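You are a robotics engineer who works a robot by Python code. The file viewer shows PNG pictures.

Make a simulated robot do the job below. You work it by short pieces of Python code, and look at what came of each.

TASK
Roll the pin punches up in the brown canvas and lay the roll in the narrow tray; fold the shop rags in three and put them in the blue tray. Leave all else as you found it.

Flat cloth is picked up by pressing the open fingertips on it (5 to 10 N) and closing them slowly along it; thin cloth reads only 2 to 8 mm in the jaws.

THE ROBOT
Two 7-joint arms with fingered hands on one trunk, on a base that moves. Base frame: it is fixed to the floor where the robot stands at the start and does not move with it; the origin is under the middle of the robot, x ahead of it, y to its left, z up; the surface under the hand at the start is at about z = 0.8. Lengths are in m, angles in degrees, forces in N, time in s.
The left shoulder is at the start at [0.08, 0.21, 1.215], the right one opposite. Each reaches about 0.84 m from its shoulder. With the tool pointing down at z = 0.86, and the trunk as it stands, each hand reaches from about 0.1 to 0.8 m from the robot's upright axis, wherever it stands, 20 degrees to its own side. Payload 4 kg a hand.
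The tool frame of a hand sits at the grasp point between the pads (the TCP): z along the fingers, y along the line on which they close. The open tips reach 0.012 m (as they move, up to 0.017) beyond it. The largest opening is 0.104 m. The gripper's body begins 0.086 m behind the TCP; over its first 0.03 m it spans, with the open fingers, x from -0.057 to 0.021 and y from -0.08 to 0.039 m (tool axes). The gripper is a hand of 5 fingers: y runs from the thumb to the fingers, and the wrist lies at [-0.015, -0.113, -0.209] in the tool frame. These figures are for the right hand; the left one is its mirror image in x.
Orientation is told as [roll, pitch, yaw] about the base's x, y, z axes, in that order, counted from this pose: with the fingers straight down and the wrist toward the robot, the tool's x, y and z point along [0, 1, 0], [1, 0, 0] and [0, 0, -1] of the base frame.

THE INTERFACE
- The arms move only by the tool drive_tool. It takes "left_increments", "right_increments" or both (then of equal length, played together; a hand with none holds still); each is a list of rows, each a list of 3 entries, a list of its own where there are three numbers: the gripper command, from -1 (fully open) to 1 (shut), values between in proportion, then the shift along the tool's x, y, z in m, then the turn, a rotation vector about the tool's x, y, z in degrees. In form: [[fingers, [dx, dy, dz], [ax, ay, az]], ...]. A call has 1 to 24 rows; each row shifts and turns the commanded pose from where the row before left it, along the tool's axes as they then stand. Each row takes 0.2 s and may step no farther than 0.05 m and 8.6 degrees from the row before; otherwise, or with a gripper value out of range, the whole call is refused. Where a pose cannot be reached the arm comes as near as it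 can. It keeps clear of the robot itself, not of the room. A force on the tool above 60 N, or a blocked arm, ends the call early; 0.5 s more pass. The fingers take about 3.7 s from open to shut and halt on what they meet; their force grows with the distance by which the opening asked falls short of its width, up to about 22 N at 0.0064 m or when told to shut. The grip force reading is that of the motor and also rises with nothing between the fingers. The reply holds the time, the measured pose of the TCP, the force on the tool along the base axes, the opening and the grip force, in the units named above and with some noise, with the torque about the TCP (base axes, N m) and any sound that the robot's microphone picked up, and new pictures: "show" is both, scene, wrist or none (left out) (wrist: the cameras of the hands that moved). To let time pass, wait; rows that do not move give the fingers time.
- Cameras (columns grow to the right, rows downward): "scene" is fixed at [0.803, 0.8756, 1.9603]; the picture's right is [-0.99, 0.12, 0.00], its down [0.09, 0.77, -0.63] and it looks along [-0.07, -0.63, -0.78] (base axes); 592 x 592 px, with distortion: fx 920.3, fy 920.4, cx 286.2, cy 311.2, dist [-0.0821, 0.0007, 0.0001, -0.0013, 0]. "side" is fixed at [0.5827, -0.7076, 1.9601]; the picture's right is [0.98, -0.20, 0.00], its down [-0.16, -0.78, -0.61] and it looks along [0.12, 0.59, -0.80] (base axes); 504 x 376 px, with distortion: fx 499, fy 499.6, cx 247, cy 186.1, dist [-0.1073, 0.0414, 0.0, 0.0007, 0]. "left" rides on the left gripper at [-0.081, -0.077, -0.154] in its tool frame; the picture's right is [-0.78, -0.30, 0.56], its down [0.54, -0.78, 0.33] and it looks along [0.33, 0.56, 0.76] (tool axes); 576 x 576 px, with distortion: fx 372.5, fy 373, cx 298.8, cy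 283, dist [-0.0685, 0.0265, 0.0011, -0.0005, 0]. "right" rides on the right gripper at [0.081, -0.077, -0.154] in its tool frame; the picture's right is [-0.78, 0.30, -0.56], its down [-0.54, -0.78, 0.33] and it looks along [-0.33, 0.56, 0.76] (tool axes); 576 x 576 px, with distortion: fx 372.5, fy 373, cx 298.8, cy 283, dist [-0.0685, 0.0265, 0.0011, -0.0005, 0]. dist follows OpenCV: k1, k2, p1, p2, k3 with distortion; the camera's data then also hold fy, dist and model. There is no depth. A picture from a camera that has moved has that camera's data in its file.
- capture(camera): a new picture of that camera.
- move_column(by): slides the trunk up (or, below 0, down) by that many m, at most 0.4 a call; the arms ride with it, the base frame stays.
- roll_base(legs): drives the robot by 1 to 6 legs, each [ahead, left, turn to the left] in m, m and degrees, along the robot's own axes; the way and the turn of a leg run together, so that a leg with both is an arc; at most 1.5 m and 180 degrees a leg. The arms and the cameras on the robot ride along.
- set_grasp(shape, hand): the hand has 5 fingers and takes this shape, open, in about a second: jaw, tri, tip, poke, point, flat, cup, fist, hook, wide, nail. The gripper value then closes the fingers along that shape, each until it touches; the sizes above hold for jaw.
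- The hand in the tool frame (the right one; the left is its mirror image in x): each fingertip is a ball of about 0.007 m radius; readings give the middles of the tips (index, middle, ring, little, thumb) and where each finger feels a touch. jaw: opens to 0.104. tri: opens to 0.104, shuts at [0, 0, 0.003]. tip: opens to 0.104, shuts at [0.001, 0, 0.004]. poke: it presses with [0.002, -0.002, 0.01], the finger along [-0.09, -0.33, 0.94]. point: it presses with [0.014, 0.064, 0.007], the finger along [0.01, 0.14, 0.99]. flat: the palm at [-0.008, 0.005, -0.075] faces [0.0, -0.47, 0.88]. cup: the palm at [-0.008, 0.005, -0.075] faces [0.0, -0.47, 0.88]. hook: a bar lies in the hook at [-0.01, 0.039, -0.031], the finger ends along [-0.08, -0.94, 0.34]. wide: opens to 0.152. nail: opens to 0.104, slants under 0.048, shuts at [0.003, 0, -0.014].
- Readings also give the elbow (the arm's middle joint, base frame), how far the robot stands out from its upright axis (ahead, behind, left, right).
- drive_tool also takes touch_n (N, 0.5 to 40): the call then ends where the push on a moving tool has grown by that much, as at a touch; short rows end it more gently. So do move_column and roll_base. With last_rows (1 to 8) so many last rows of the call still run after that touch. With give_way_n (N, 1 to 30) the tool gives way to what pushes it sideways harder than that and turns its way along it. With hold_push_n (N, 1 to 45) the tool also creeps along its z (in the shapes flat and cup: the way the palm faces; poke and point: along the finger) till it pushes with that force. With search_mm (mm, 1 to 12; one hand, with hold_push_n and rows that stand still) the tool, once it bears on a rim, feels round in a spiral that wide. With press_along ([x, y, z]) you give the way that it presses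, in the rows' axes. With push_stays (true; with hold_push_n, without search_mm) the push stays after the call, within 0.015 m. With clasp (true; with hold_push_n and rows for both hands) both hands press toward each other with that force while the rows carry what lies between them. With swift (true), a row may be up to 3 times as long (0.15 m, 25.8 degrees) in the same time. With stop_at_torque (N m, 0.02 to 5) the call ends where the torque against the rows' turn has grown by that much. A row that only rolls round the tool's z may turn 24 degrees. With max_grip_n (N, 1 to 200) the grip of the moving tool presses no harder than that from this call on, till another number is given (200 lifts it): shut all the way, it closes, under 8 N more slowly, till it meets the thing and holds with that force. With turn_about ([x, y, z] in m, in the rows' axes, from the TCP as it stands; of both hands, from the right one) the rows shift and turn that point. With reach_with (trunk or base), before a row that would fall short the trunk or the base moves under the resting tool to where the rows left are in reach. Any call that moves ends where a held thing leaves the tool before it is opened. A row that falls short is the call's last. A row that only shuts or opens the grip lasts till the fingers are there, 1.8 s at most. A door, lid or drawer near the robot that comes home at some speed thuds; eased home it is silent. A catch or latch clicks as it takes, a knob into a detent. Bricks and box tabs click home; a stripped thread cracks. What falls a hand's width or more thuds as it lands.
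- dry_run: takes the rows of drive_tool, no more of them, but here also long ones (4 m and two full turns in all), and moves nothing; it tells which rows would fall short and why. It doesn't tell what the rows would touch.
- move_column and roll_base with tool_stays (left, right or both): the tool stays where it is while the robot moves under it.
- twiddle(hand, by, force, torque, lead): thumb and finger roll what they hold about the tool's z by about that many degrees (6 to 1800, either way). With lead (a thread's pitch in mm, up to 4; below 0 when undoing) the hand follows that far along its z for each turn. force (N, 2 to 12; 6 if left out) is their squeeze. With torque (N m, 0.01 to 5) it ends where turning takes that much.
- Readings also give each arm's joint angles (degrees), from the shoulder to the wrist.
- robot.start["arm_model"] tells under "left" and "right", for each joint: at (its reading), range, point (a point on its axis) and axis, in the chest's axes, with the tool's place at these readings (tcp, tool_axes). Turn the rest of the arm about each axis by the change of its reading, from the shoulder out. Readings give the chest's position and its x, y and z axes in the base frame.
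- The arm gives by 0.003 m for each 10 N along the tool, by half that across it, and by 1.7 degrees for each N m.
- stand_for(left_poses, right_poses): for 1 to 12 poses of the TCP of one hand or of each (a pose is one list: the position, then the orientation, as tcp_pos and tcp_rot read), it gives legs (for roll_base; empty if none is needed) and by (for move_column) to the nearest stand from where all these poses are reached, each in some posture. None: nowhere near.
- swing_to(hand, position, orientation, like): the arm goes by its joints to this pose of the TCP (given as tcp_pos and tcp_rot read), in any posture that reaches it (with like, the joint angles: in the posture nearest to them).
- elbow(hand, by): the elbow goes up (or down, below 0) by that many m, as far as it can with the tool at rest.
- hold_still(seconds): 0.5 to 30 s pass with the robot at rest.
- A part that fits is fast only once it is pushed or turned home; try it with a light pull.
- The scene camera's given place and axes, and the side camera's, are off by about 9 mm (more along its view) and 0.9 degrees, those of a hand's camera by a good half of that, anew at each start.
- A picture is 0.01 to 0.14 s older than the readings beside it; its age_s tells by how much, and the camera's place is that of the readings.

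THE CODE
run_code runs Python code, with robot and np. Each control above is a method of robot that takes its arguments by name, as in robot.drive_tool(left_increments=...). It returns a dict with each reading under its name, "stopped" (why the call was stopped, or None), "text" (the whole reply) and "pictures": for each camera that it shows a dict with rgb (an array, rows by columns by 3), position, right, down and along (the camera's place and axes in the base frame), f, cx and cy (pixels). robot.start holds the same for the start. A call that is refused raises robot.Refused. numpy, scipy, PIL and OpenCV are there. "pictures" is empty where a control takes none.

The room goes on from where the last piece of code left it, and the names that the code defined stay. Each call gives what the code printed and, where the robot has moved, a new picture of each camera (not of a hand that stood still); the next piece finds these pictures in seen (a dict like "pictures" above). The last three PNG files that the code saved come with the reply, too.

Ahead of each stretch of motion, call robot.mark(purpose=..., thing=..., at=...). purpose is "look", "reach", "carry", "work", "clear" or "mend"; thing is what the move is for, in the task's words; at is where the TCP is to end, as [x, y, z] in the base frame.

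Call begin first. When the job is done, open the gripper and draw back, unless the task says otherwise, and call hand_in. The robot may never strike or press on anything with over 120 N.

Request:
begin()

```text
The code runs in /workdir/runs/start0.
time_s: 0.0
left_tcp_pos: [0.4449, 0.5176, 1.032]
left_tcp_rot: [-0.1, 0.1, 0.1]
left_wrist_force: [0.0, 0.0, 0.0]
left_ft_torque: [0.0, 0.0, 0.0]
left_gripper_width: 0.1037
left_finger_force: 0.0
left_shape: jaw
left_fingertips: [[-0.0067, 0.058, 0.003], [0.0104, 0.0598, 0.0034], [0.0276, 0.06, -0.0002], [0.0431, 0.0568, -0.0188], [-0.0001, -0.0593, 0.0018]]
left_joint angles: [76.5, 56.9, -36.6, 87.0, 55.8, -95.6, -19.2]
left_elbow: [0.125, 0.449, 1.038]
right_tcp_pos: [0.4131, -0.1954, 0.9647]
right_tcp_rot: [-0.2, 0.0, -0.1]
right_wrist_force: [0.0, 0.0, 0.0]
right_ft_torque: [0.0, 0.0, 0.0]
right_gripper_width: 0.1037
right_finger_force: 0.1
right_shape: jaw
right_fingertips: [[0.0055, 0.0579, 0.0027], [-0.0116, 0.0586, 0.0038], [-0.0268, 0.059, -0.0005], [-0.0427, 0.0569, -0.0192], [-0.0001, -0.0586, 0.0018]]
right_joint angles: [-63.5, 42.4, 77.6, 129.2, -26.9, -97.7, -38.0]
right_elbow: [0.152, -0.023, 0.991]
trunk travel left (down, up): [-0.59, 0.25]
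robot x, y, heading: [-0.0002, -0.0003, -0.3]
stands out: [0.52, 0.27, 0.58, 0.3]
chest position: [0.0023, 0.0018, 1.2154]
chest axes: [[1.0, 0.0, -0.0019], [0.0, 1.0, -0.0015], [0.0019, 0.0015, 1.0]]
at 0 s; pictures: scene, right, left, side
```

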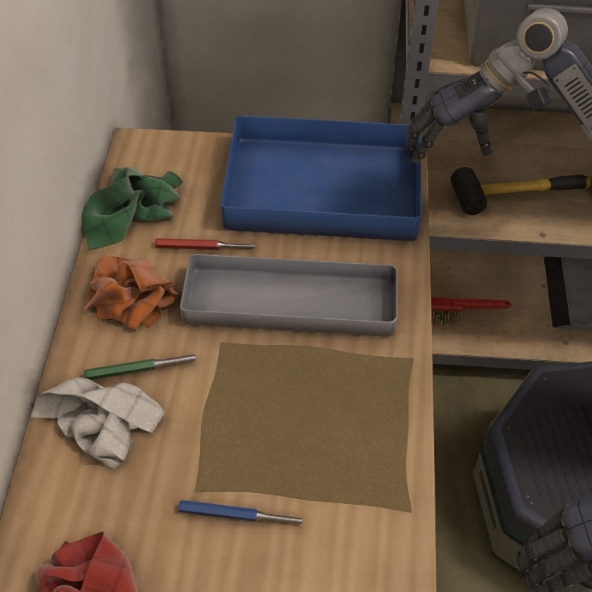

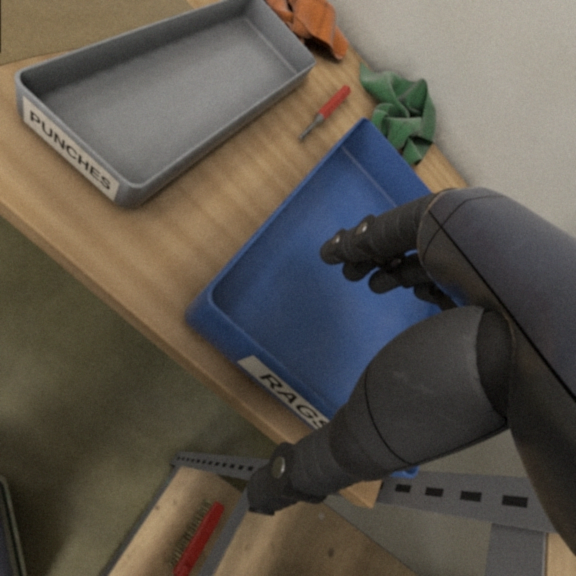

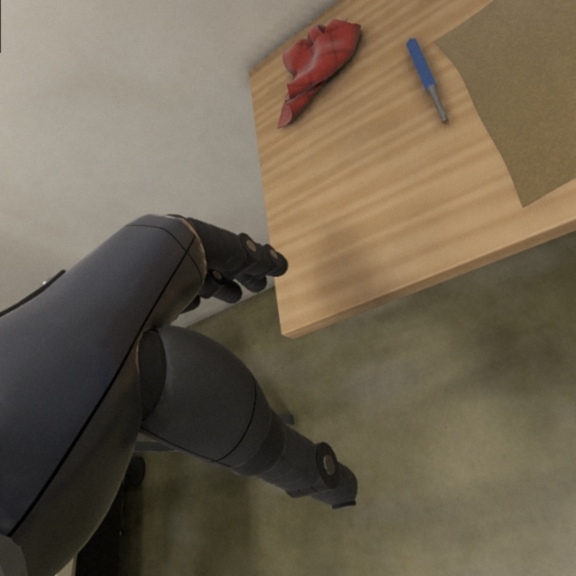

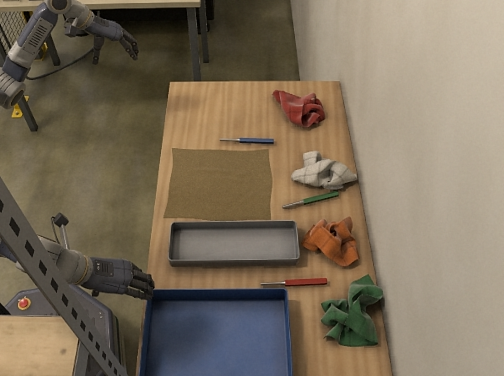

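```python
from PIL import Image
import cv2, json
S=robot.start
print(S.keys())
print(S['text'])
for k,p in S['pictures'].items():
    print(k,{a:(b if a!='rgb' else b.shape) for a,b in p.items()})
def save(p,name,scale=2,box=None):
    im=Image.fromarray(p['rgb'] if isinstance(p,dict) else p)
    if box: im=im.crop(box)
    im=im.resize((int(im.width*scale),int(im.height*scale)),Image.LANCZOS); im.save(name)
save(S['pictures']['scene'],'a.png',2.2)
save(S['pictures']['side'],'b.png',4,(120,60,420,376))
print(json.dumps(S['arm_model']))
```

```text
dict_keys(['stopped', 'text', 'time_s', 'left_tcp_pos', 'left_tcp_rot', 'left_wrist_force', 'left_ft_torque', 'left_gripper_width', 'left_finger_force', 'left_shape', 'left_fingertips', 'left_joint angles', 'left_elbow', 'right_tcp_pos', 'right_tcp_rot', 'right_wrist_force', 'right_ft_torque', 'right_gripper_width', 'right_finger_force', 'right_shape', 'right_fingertips', 'right_joint angles', 'right_elbow', 'trunk travel left (down, up)', 'robot x, y, heading', 'stands out', 'chest position', 'chest axes', 'pictures', 'arm_model'])
time_s: 0.0
left_tcp_pos: [0.4449, 0.5176, 1.032]
left_tcp_rot: [-0.1, 0.1, 0.1]
left_wrist_force: [0.0, 0.0, 0.0]
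left_ft_torque: [0.0, 0.0, 0.0]
left_gripper_width: 0.1037
left_finger_force: 0.0
left_shape: jaw
left_fingertips: [[-0.0067, 0.058, 0.003], [0.0104, 0.0598, 0.0034], [0.0276, 0.06, -0.0002], [0.0431, 0.0568, -0.0188], [-0.0001, -0.0593, 0.0018]]
left_joint angles: [76.5, 56.9, -36.6, 87.0, 55.8, -95.6, -19.2]
left_elbow: [0.125, 0.449, 1.038]
right_tcp_pos: [0.4131, -0.1954, 0.9647]
right_tcp_rot: [-0.2, 0.0, -0.1]
right_wrist_force: [0.0, 0.0, 0.0]
right_ft_torque: [0.0, 0.0, 0.0]
right_gripper_width: 0.1037
right_finger_force: 0.1
right_shape: jaw
right_fingertips: [[0.0055, 0.0579, 0.0027], [-0.0116, 0.0586, 0.0038], [-0.0268, 0.059, -0.0005], [-0.0427, 0.0569, -0.0192], [-0.0001, -0.0586, 0.0018]]
right_joint angles: [-63.5, 42.4, 77.6, 129.2, -26.9, -97.7, -38.0]
right_elbow: [0.152, -0.023, 0.991]
trunk travel left (down, up): [-0.59, 0.25]
robot x, y, heading: [-0.0002, -0.0003, -0.3]
stands out: [0.52, 0.27, 0.58, 0.3]
chest position: [0.0023, 0.0018, 1.2154]
chest axes: [[1.0, 0.0, -0.0019], [0.0, 1.0, -0.0015], [0.0019, 0.0015, 1.0]]
scene {'position': array([0.803 , 0.8756, 1.9603]), 'right': array([-0.9929,  0.119 ,  0.    ]), 'down': array([ 0.0925,  0.7714, -0.6296]), 'along': array([-0.0749, -0.6251, -0.7769]), 'f': 920.3, 'cx': 286.2, 'cy': 311.2, 'fy': 920.4, 'dist': array([-0.0821,  0.0007,  0.0001, -0.0013,  0.    ]), 'model': 'radial', 'age_s': 0.088, 'rgb': (592, 592, 3)}
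right {'position': array([ 0.3353, -0.1139,  1.1181]), 'right': array([ 0.2959, -0.7755,  0.5577]), 'down': array([-0.778 , -0.5345, -0.3304]), 'along': array([ 0.5543, -0.336 , -0.7614]), 'f': 372.5, 'cx': 298.8, 'cy': 283.0, 'fy': 373.0, 'dist': array([-0.0685,  0.0265,  0.0011, -0.0005,  0.    ]), 'model': 'radial', 'age_s': 0.081, 'rgb': (576, 576, 3)}
left {'position': array([0.3686, 0.4376, 1.1861]), 'right': array([-0.297 , -0.7771, -0.555 ]), 'down': array([-0.7779,  0.5339, -0.3314]), 'along': array([ 0.5538,  0.3332, -0.7631]), 'f': 372.5, 'cx': 298.8, 'cy': 283.0, 'fy': 373.0, 'dist': array([-0.0685,  0.0265,  0.0011, -0.0005,  0.    ]), 'model': 'radial', 'age_s': 0.07, 'rgb': (576, 576, 3)}
side {'position': array([ 0.5827, -0.7076,  1.9601]), 'right': array([ 0.9794, -0.2021,  0.    ]), 'down': array([-0.1609, -0.7797, -0.6051]), 'along': array([ 0.1223,  0.5926, -0.7962]), 'f': 499.0, 'cx': 247.0, 'cy': 186.1, 'fy': 499.6, 'dist': array([-0.1073,  0.0414,  0.    ,  0.0007,  0.    ]), 'model': 'radial', 'age_s': 0.078, 'rgb': (376, 504, 3)}
{"left": {"at": [76.48, 56.93, -36.63, 87.03, 55.81, -95.59, -19.17], "range": [[-107.0, 107.0], [-66.0, 124.0], [-147.0, 147.0], [2.0, 147.0], [-164.0, 164.0], [-115.0, 115.0], [-172.0, 172.0]], "point": [[0.0776, 0.2081, 0.0706], [0.0777, 0.2082, 0.0006], [0.0954, 0.2816, -0.0484], [0.1232, 0.4471, -0.1761], [0.1862, 0.4625, -0.1026], [0.3271, 0.5293, 0.029], [0.3693, 0.5293, -0.0269]], "axis": [[-0.0019, -0.0015, 1.0], [0.9723, -0.2337, 0.0015], [-0.1969, -0.8156, 0.5441], [0.7051, -0.5034, -0.4995], [-0.6905, -0.3271, -0.6451], [0.2628, -0.9444, 0.1976], [-0.6035, -0.0011, 0.7974]], "slides": [false, false, false, false, false, false, false], "tcp": [0.441, 0.5145, -0.18], "tool_axes": [[-0.0009, 1.0, 0.0007], [1.0,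 0.0009, 0.0021], [0.0021, 0.0007, -1.0]]}, "right": {"at": [-63.46, 42.43, 77.57, 129.18, -26.92, -97.72, -37.96], "range": [[-107.0, 107.0], [-66.0, 124.0], [-147.0, 147.0], [2.0, 147.0], [-164.0, 164.0], [-115.0, 115.0], [-172.0, 172.0]], "point": [[0.0776, -0.2119, 0.0699], [0.0777, -0.2118, -0.0001], [0.105, -0.1574, -0.0664], [0.1497, -0.0245, -0.224], [0.185, -0.0888, -0.1588], [0.2953, -0.2133, -0.0407], [0.3376, -0.2133, -0.0965]], "axis": [[0.0019, 0.0015, -1.0], [0.8946, -0.4468, 0.001], [0.3029, 0.6047, -0.7366], [-0.1283, -0.74, -0.6602], [0.5408, -0.6103, 0.5789], [-0.4908, -0.7878, -0.3721], [0.6044, -0.0002, -0.7967]], "slides": [false, false, false, false, false, false, false], "tcp": [0.4094, -0.1983, -0.2496], "tool_axes": [[0.0009, 1.0, 0.0004], [1.0, -0.0009, 0.0032], [0.0032, 0.0004, -1.0]]}}
at 0 s; pictures: a.png, b.png
```

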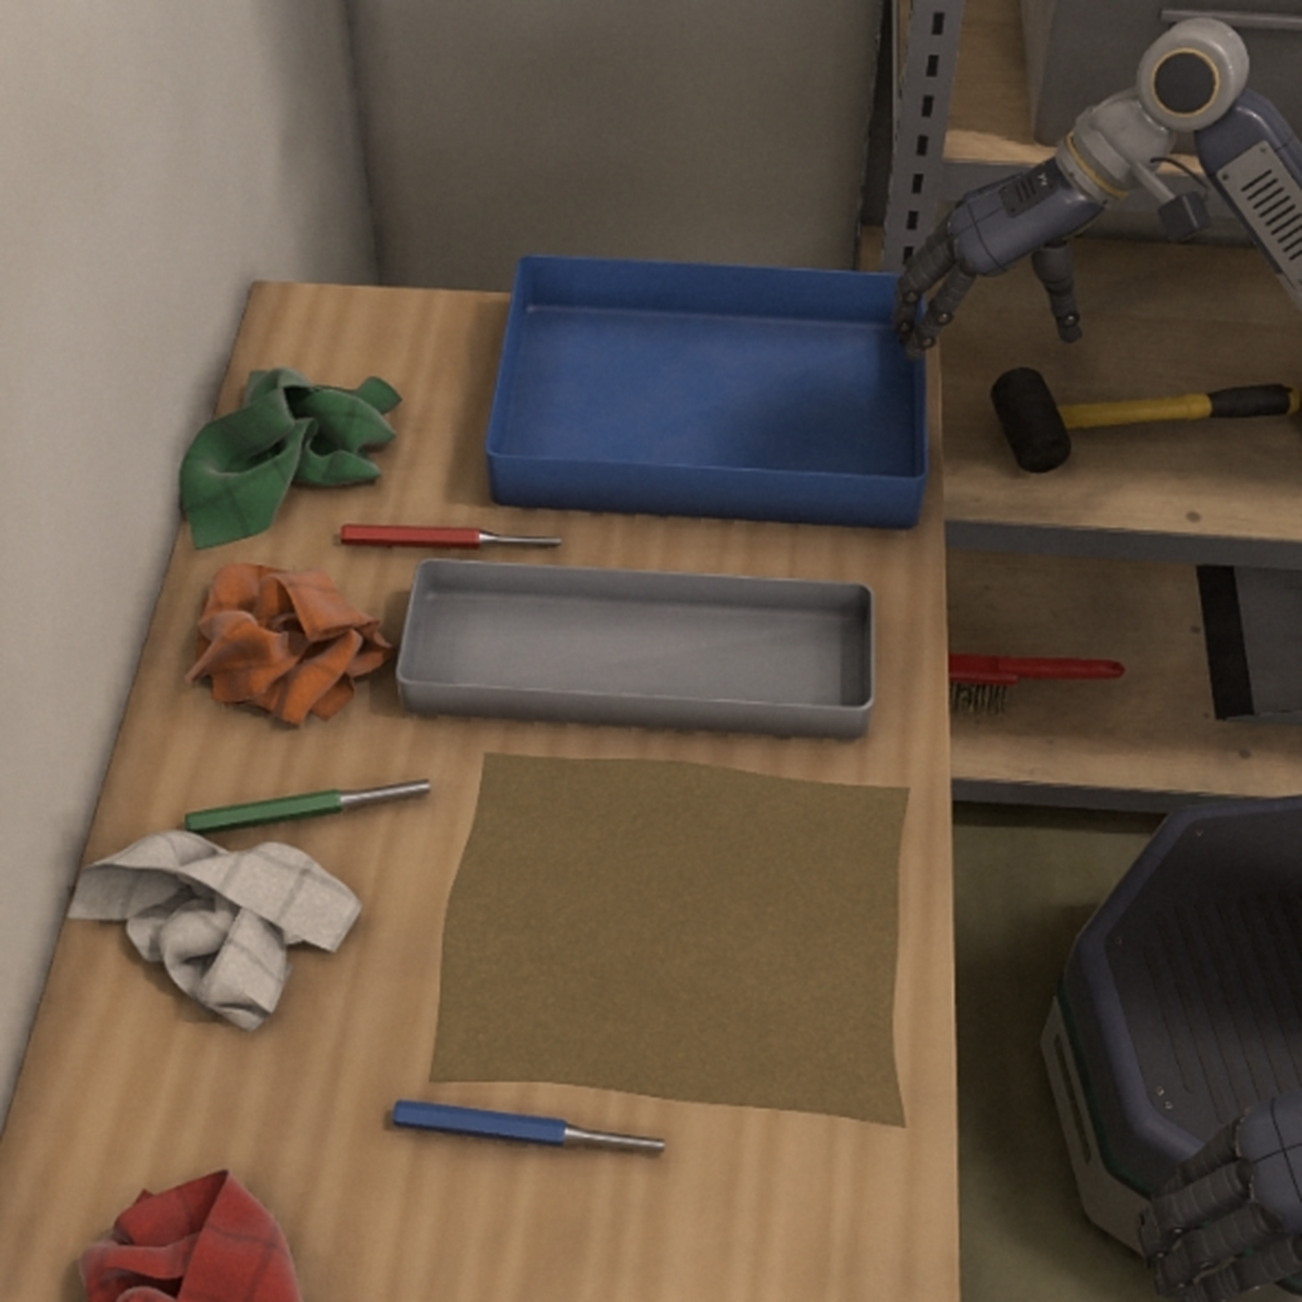

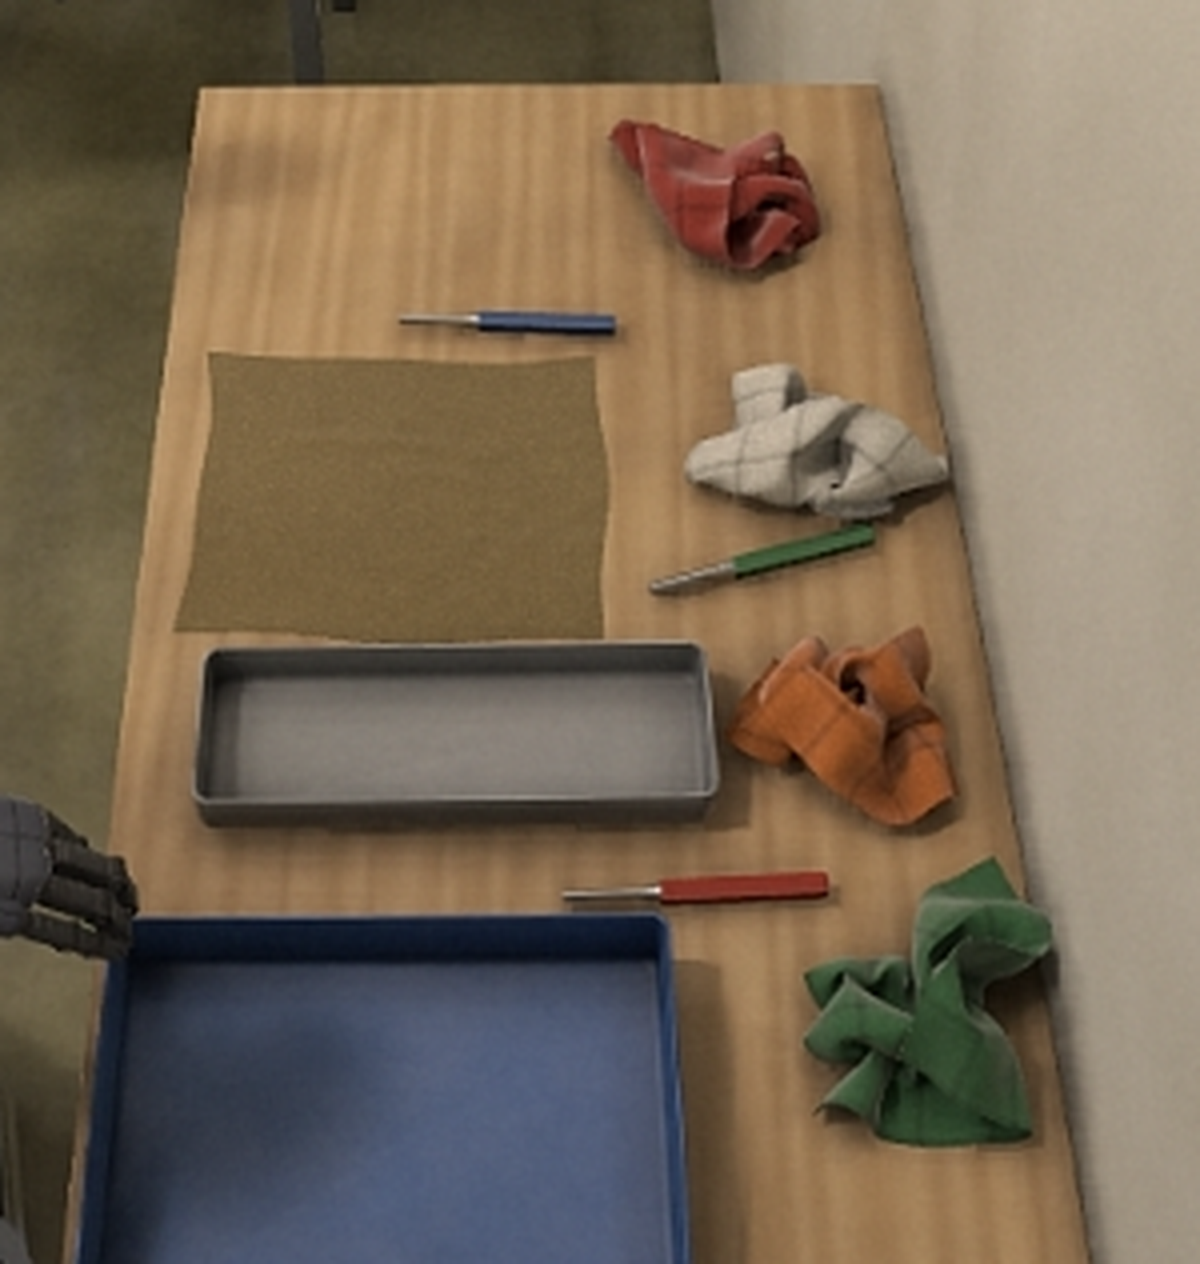

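```python
from scipy.spatial.transform import Rotation as Rot
def K_(p): return np.array([[p['f'],0,p['cx']],[0,p['fy'],p['cy']],[0,0,1]])
def Rm(p): return np.array([p['right'],p['down'],p['along']])
def ray(p,uv):
    n=cv2.undistortPoints(np.array([[uv]],float),K_(p),np.array(p['dist']))[0,0]
    d=Rm(p).T@np.array([n[0],n[1],1]); return np.array(p['position']),d/np.linalg.norm(d)
def onz(p,uv,z):
    o,d=ray(p,uv); return o+d*(z-o[2])/d[2]
def proj(p,X):
    X=np.atleast_2d(X).astype(float); c=(X-p['position'])@Rm(p).T
    x=c[:,0]/c[:,2];y=c[:,1]/c[:,2];k1,k2,p1,p2,k3=p['dist'];r2=x*x+y*y
    f=1+k1*r2+k2*r2*r2+k3*r2**3
    xd=x*f+2*p1*x*y+p2*(r2+2*x*x); yd=y*f+p1*(r2+2*y*y)+2*p2*x*y
    return np.stack([p['f']*xd+p['cx'],p['fy']*yd+p['cy']],1)
def tri(*obs):
    A=np.zeros((3,3));b=np.zeros(3);rs=[]
    for p,uv in obs:
        o,d=ray(p,uv);M=np.eye(3)-np.outer(d,d);A+=M;b+=M@o;rs.append((o,M))
    X=np.linalg.solve(A,b); return X,[round(float(np.linalg.norm(M@(X-o))),4) for o,M in rs]
P=S['pictures']; sc=P['scene']; sd=P['side']
a=lambda u,v:((u+.5)/2.2-.5,(v+.5)/2.2-.5); b=lambda u,v:((u+.5)/4-.5+120,(v+.5)/4-.5+60)
pts={'c_nr':(a(909,788),b(174,631)),'c_nl':(a(906,1128),b(208,352)),'c_fl':(a(430,1081),b(595,357)),
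'blue_tip':(a(664,1145),b(400,320)),'blue_end':(a(394,1113),b(616,324)),'green_tip':(a(429,787),b(650,588)),'green_end':(a(187,823),b(874,535)),
'red_tip':(a(560,541),b(563,895)),'red_end':(a(341,534),b(829,884)),'green rag corner':(a(197,549),b(994,856))}
np.set_printoptions(precision=4,suppress=True)
for k,(u,v) in pts.items(): print(k,*tri((sc,u),(sd,v)))
```

```text
c_nr [0.5115 0.0773 0.8263] [0.001, 0.001]
c_nl [0.5639 0.3297 0.8221] [0.002, 0.002]
c_fl [0.8525 0.2635 0.8241] [0.0032, 0.0032]
blue_tip [0.7133 0.3262 0.8287] [0.003, 0.003]
blue_end [0.8749 0.2869 0.8312] [0.0038, 0.0038]
green_tip [0.8395 0.0423 0.8328] [0.0033, 0.0033]
green_end [1.0052 0.0541 0.8335] [0.0033, 0.0033]
red_tip [ 0.7287 -0.1739  0.837 ] [0.0021, 0.0021]
red_end [ 0.8929 -0.2006  0.8371] [0.0029, 0.0029]
green rag corner [ 1.0025 -0.2019  0.833 ] [0.0032, 0.0032]
at 0 s; pictures: none, as the robot has not moved
```

```python
from PIL import ImageDraw
def top(p,z,x0=0.38,x1=1.18,y0=-0.55,y1=0.72,res=0.001,grid=0.1,T=None):
    # image up = +x, image right = -y
    xs=np.arange(x1,x0,-res); ys=np.arange(y1,y0,-res)
    X,Y=np.meshgrid(xs,ys,indexing='ij')
    W=np.stack([X.ravel(),Y.ravel(),np.full(X.size,z)],1)
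    if T is not None: W=T(W)
    uv=proj(p,W).reshape(len(xs),len(ys),2).astype(np.float32)
    c=(W-p['position'])@Rm(p).T
    bad=((c[:,2]<0.01)|(np.hypot(c[:,0],c[:,1])>1.3*c[:,2])).reshape(X.shape)
    im=cv2.remap(p['rgb'],uv[...,0],uv[...,1],cv2.INTER_CUBIC); im[bad]=0
    im=Image.fromarray(im); d=ImageDraw.Draw(im,'RGBA')
    if grid:
        for x in np.arange(np.ceil(x0/grid)*grid,x1,grid):
            r=(x1-x)/res; d.line([(0,r),(im.width,r)],fill=(255,255,255,60)); d.text((2,r),'%.2f'%x,fill=(255,255,0,255))
        for y in np.arange(np.ceil(y0/grid)*grid,y1,grid):
            r=(y1-y)/res; d.line([(r,0),(r,im.height)],fill=(255,255,255,60)); d.text((r+2,2),'%.2f'%y,fill=(255,255,0,255))
    return im
top(sc,0.825).save('a.png'); top(sd,0.825).save('b.png')
Image.fromarray(np.maximum(np.array(top(P['left'],0.825)),np.array(top(P['right'],0.825)))).save('c.png')
```

```text
at 0 s; pictures: a.png, b.png, c.png
```

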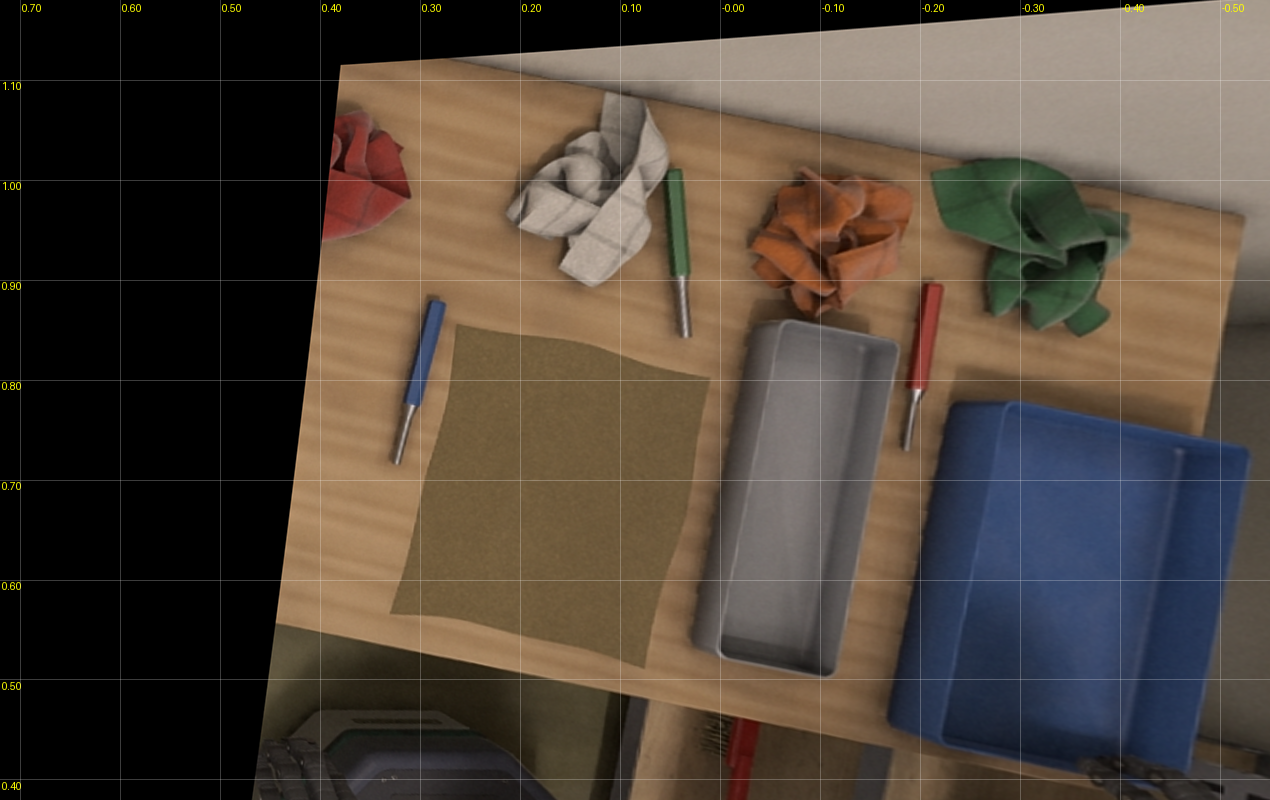

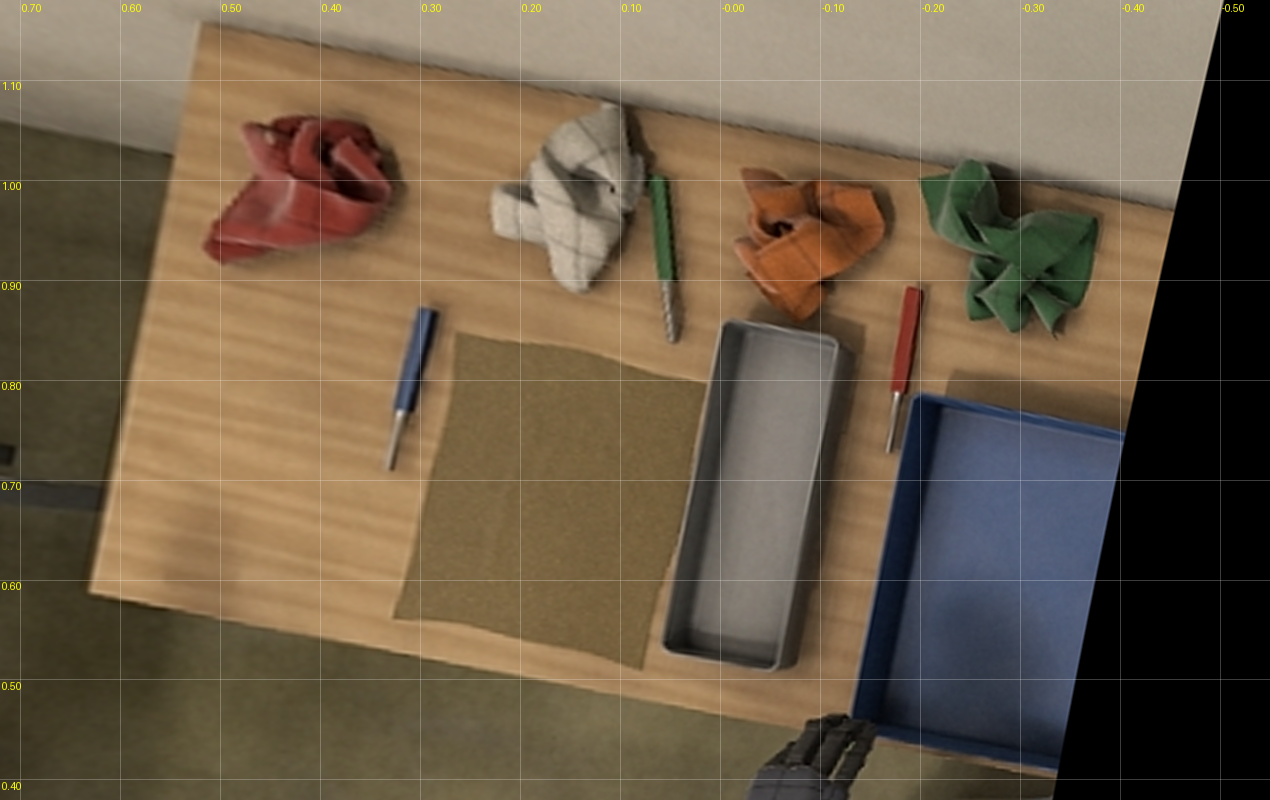

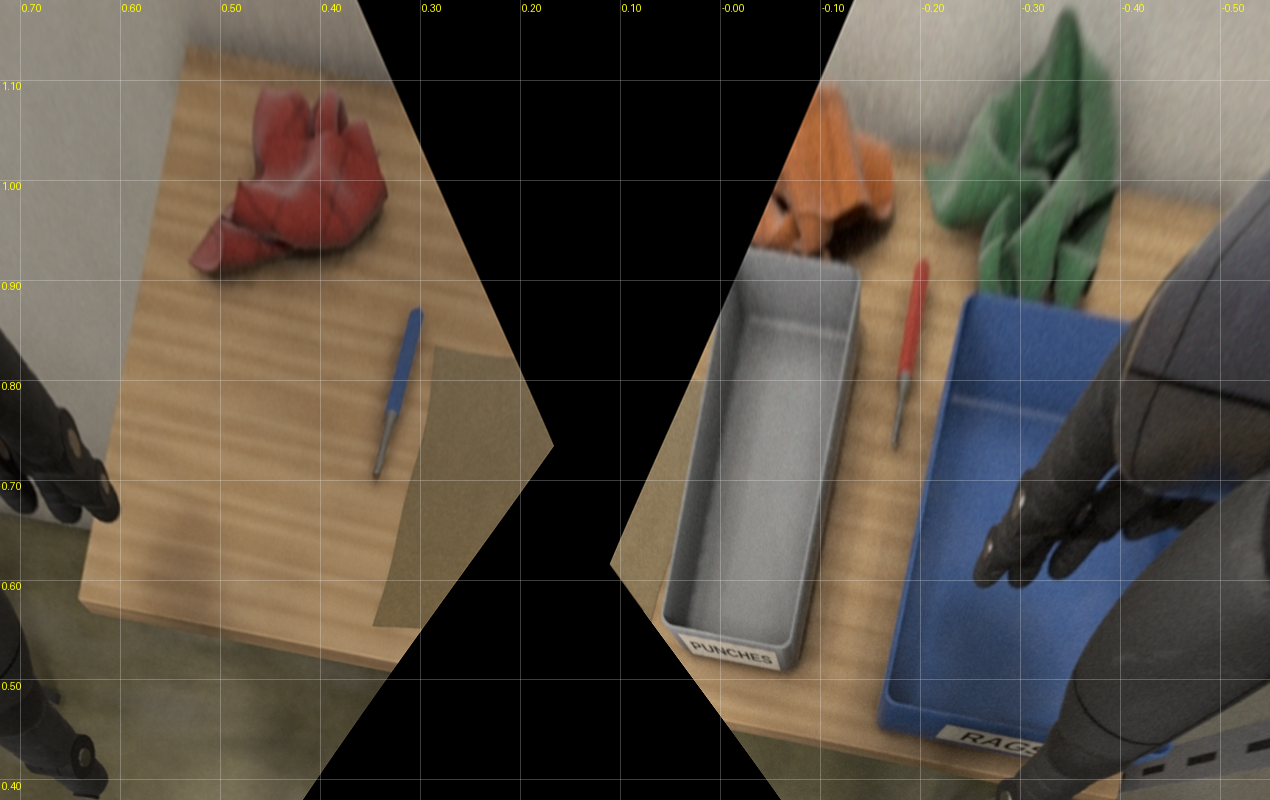

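```python
save(sd,'a.png',3)
save(P['right'],'b.png',2)
save(P['left'],'c.png',2)
print([m for m in dir(robot) if not m.startswith('_')])
```

```text
['Refused', 'start']
at 0 s; pictures: a.png, b.png, c.png
```

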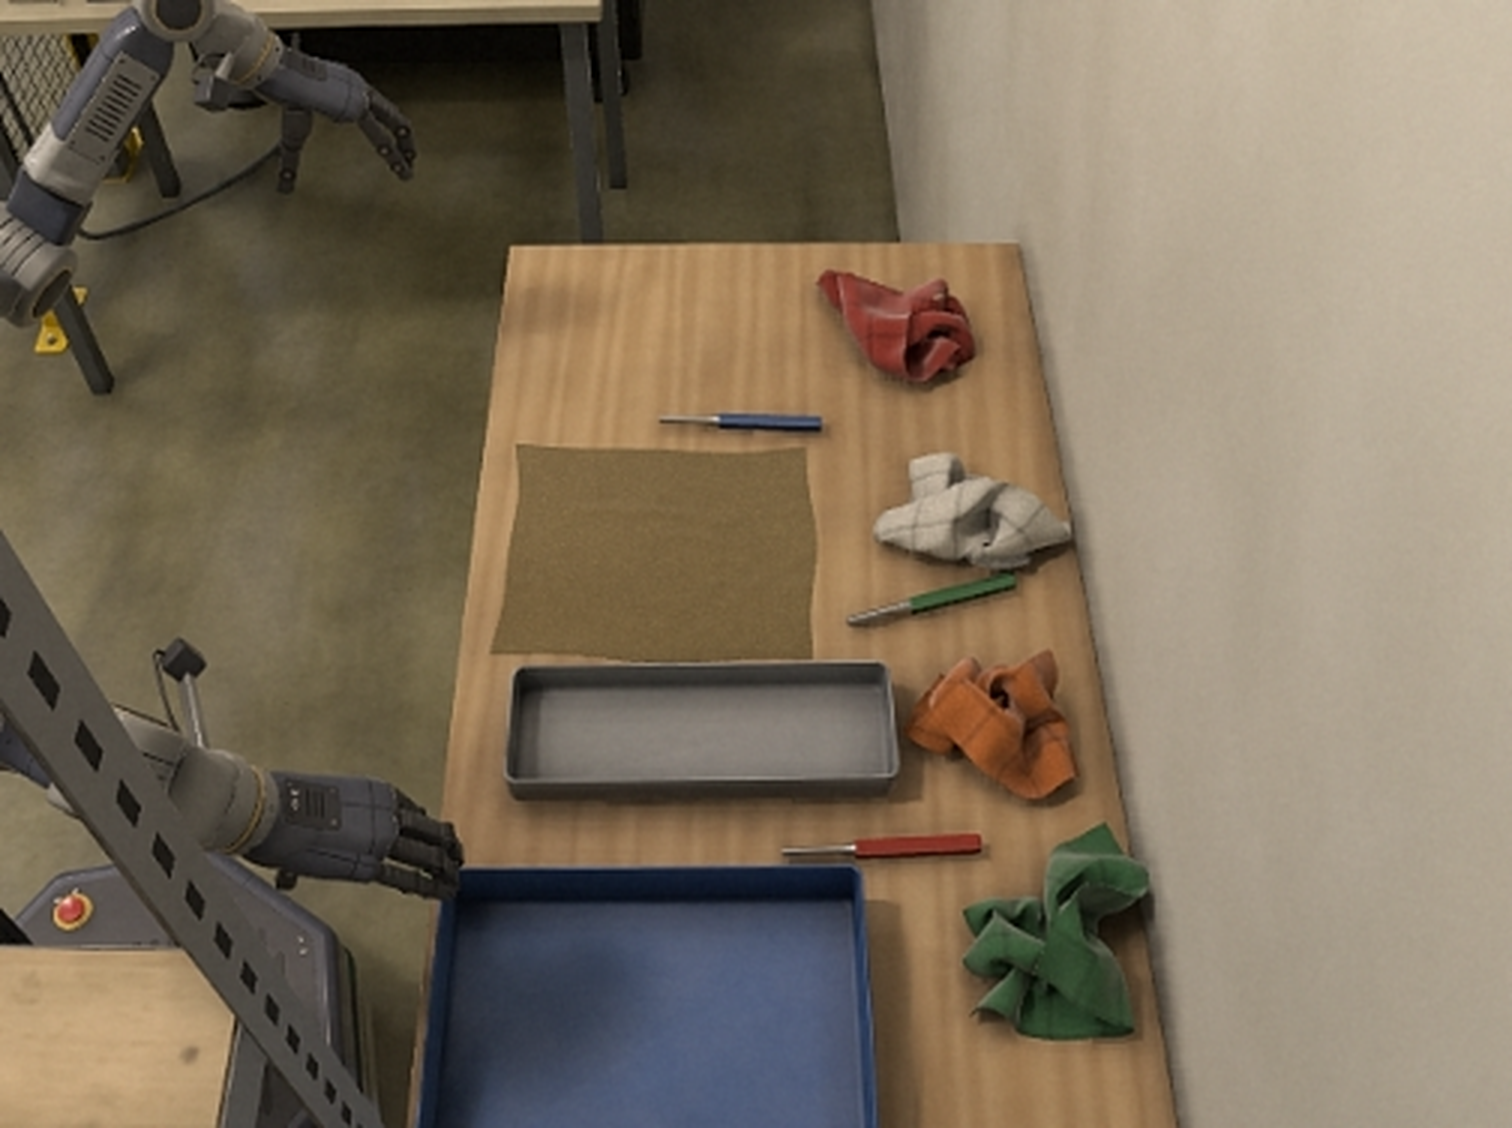

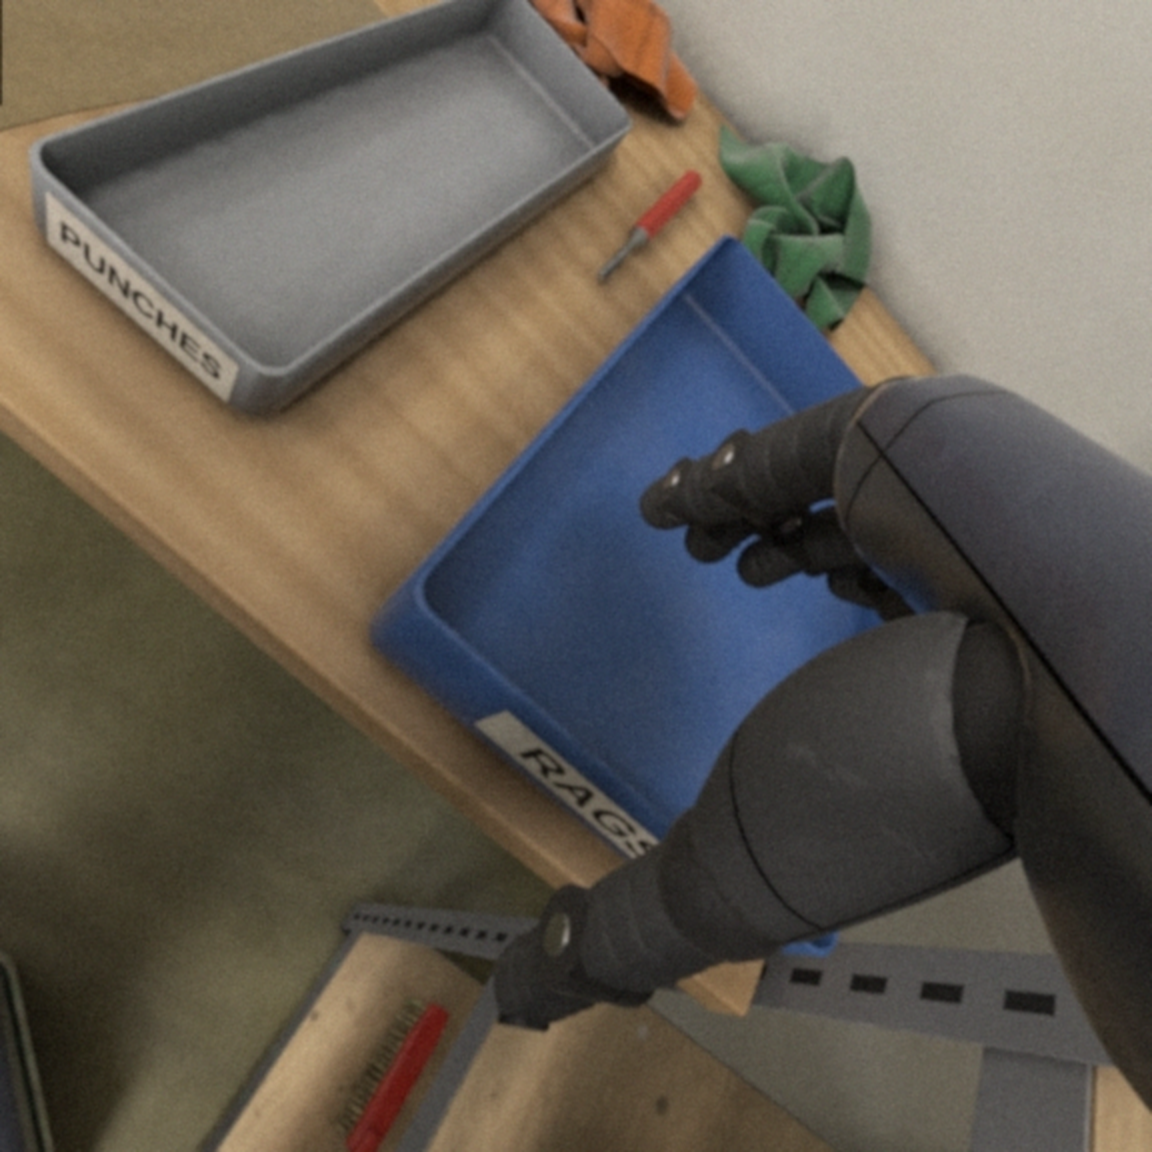

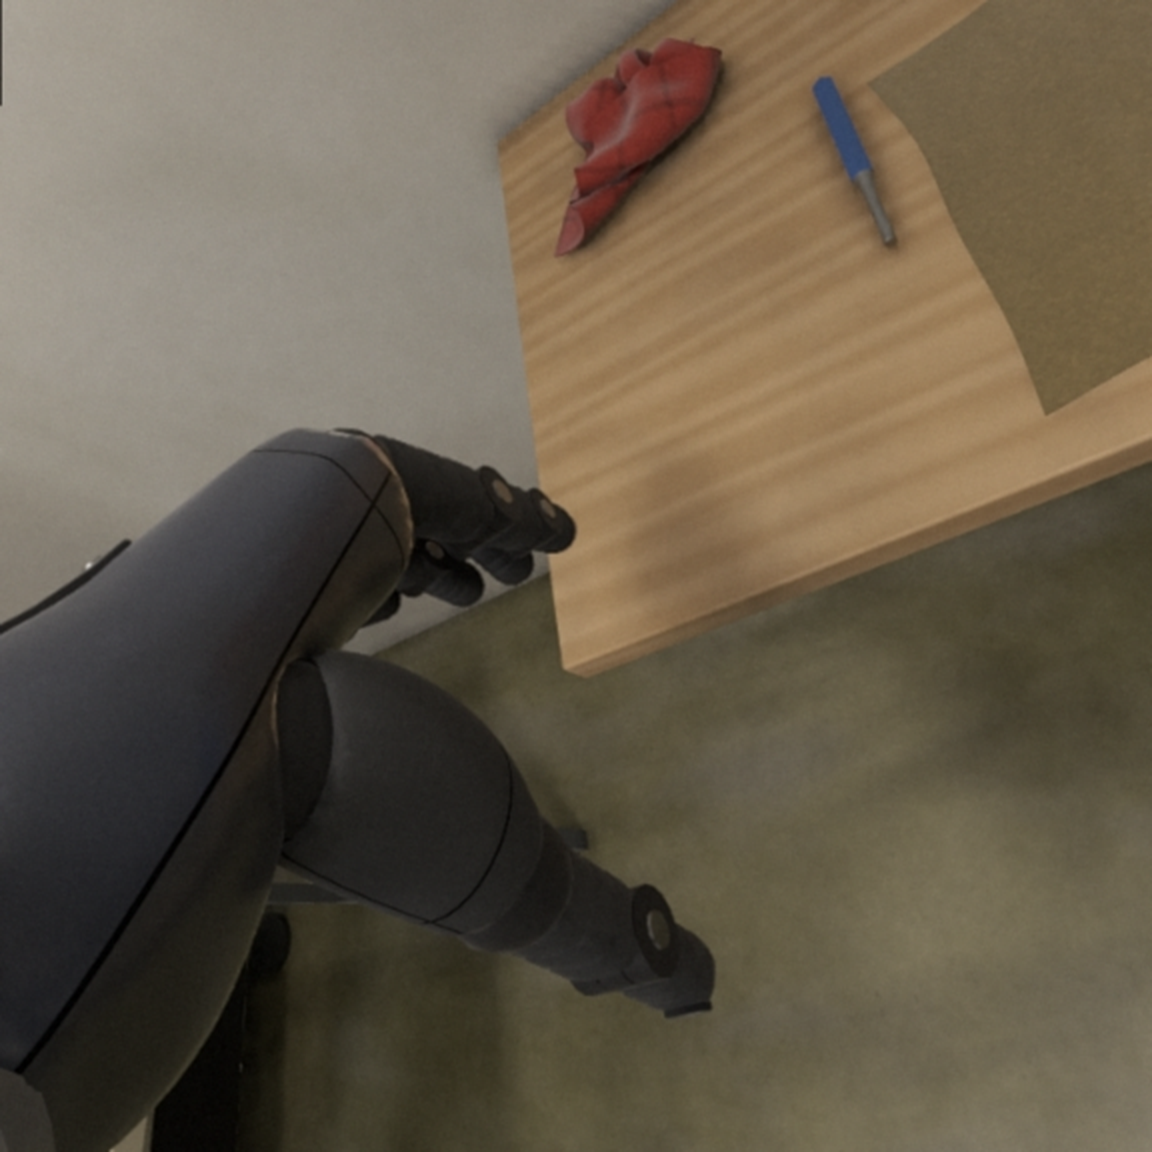

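```python
lib=r'''
import numpy as np, cv2, pickle, os
from PIL import Image, ImageDraw
from scipy.spatial.transform import Rotation as Rot, Slerp
from scipy.optimize import least_squares
TH=-10.5
RB=Rot.from_euler('z',TH,degrees=True).as_matrix()   # bench -> base
R0=np.array([[0,1,0],[1,0,0],[0,0,-1.]])
def W(p): return np.asarray(p,float)@RB.T
def B(p): return np.asarray(p,float)@RB
def rx(a): return Rot.from_euler('x',a,degrees=True).as_matrix()
def ry(a): return Rot.from_euler('y',a,degrees=True).as_matrix()
def rz(a): return Rot.from_euler('z',a,degrees=True).as_matrix()
def ori(yaw=0,tilt=0,lean=0):
    """bench-frame tool rotation. tilt>0: fingers point ahead (toward tool y), lean: about the closing line (right hand sense)"""
    return rz(yaw)@ry(-tilt)@rx(lean)@R0
def rpy(Rb): return Rot.from_matrix(RB@Rb@R0.T).as_euler('xyz',degrees=True)
def pose_of(r,h):
    return B(r[h+'_tcp_pos']), RB.T@Rot.from_euler('xyz',r[h+'_tcp_rot'],degrees=True).as_matrix()@R0
def pl(p,R): return [float(x) for x in list(W(p))+list(rpy(R))]
def gv(w): return float(np.clip(1-2*w/0.104,-1,1))
def fk(h,q,chest):
    m=AM[h]; R=np.eye(3); t=np.zeros(3); pts=[]
    for i in range(7):
        p=np.array(m['point'][i]); pts.append(R@p+t)
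        Ri=Rot.from_rotvec(np.array(m['axis'][i])*np.radians(q[i]-m['at'][i])).as_matrix()
        t=R@(p-Ri@p)+t; R=R@Ri
    cp,cR=chest
    return cR@(R@np.array(m['tcp'])+t)+cp, cR@R@np.array(m['tool_axes']).T, np.array(pts)@cR.T+cp
def chest_of(r): return B(r['chest position']), RB.T@np.array(r['chest axes']).T
def ik(h,p,R,q0,chest,reg=2e-5):
    rg=np.array(AM[h]['range'],float); q0=np.clip(np.array(q0,float),rg[:,0]+3.1,rg[:,1]-3.1)
    def f(q):
        a,b,_=fk(h,q,chest)
        return np.r_[a-p,0.2*Rot.from_matrix(b@R.T).as_rotvec(),reg*(q-q0)]
    s=least_squares(f,q0,bounds=(rg[:,0]+3,rg[:,1]-3),x_scale=50,max_nfev=60)
    return s.x,float(np.linalg.norm(s.fun[:6]))
'''
open('lib1.py','w').write(lib); AM=S['arm_model']; exec(lib)
for h in ['left','right']:
    print(pose_of(S,h)); print(fk(h,S[h+'_joint angles'],chest_of(S))[0])
for k,(u,v) in pts.items(): print(k,B(tri((sc,u),(sd,v))[0]))
c3=lambda u,v:((u+.5)/3-.5,(v+.5)/3-.5); c2=lambda u,v:((u+.5)/2-.5,(v+.5)/2-.5)
print('post',B(tri((sc,a(908,255)),(P['right'],c2(806,976)))[0]), tri((sc,a(908,255)),(P['right'],c2(806,976)))[1])
print('shelf foot',B(onz(P['right'],c2(350,925),0)))
print('bench corners',B(onz(sd,c3(510,246),.825)),B(onz(sd,c3(1018,243),.825)),B(onz(sc,a(253,281),.825)),B(onz(sc,a(960,1300),.825)),B(onz(sc,a(942,400),.825)))
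for n,u,v in [('grey nl',a(872,706),c3(512,668)),('grey fl',a(399,682),c3(890,662)),('grey fr',a(420,560),c3(898,778)),('grey nr',a(873,586),c3(504,783)),('blue fl',a(487,455),c3(862,868))]:
    X,e=tri((sc,u),(sd,v)); print(n,B(X),e)
for u in [a(520,256),a(925,478),a(928,275)]: print(B(onz(sc,u,0.893)))
L=[pl([0.755,0.445,0.84],ori(-90)),pl([0.91,0.22,0.84],ori(-76,0,0)),pl([0.57,0.30,0.84],ori(0)),pl([0.51,0.40,0.84],ori(0))]
Rr=[pl([0.86,-0.035,0.84],ori(90)),pl([0.57,0.28,0.84],ori(0)),pl([0.51,0.19,0.84],ori(0)),pl([0.68,0.08,0.86],ori(90))]
r=robot.stand_for(left_poses=L,right_poses=Rr); print(r['text'])
```

```text
(array([0.3431, 0.59  , 1.032 ]), array([[-0.184 ,  0.9829, -0.0014],
       [ 0.9829,  0.184 , -0.002 ],
       [-0.0017, -0.0017, -1.    ]]))
[0.3413 0.5883 1.0336]
(array([ 0.4418, -0.1168,  0.9647]), array([[-0.1805,  0.9836,  0.0006],
       [ 0.9836,  0.1805, -0.0034],
       [-0.0035,  0.    , -1.    ]]))
[ 0.4401 -0.1187  0.9653]
c_nr [0.4889 0.1693 0.8263]
c_nl [0.4943 0.4269 0.8221]
c_fl [0.7902 0.4144 0.8241]
blue_tip [0.6419 0.4508 0.8287]
blue_end [0.808  0.4415 0.8312]
green_tip [0.8178 0.1946 0.8328]
green_end [0.9785 0.2364 0.8335]
red_tip [ 0.7482 -0.0382  0.837 ]
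red_end [ 0.9145 -0.0345  0.8371]
green rag corner [ 1.0225 -0.0158  0.833 ]
post [ 0.4783 -0.3424  0.8579] [0.0181, 0.0181]
shelf foot [ 0.4837 -0.3681  0.    ]
bench corners [0.4634 0.7271 0.825 ] [1.0445 0.7208 0.825 ] [ 1.0439 -0.3401  0.825 ] [0.4669 0.538  0.825 ] [ 0.4533 -0.227   0.825 ]
grey nl [0.5169 0.1281 0.8639] [0.0016, 0.0016]
grey fl [0.8471 0.1281 0.8639] [0.0011, 0.0011]
grey fr [0.846  0.013  0.8644] [0.0024, 0.0024]
grey nr [0.5163 0.0153 0.8624] [0.0001, 0.0001]
blue fl [ 0.807  -0.078   0.8854] [0.0007, 0.0007]
[ 0.8048 -0.3039  0.893 ]
[ 0.4795 -0.0674  0.893 ]
[ 0.4699 -0.3021  0.893 ]
legs: [[0.45, 0.0, 0.0]]
by: 0.1
at 0 s; pictures: scene, side
```

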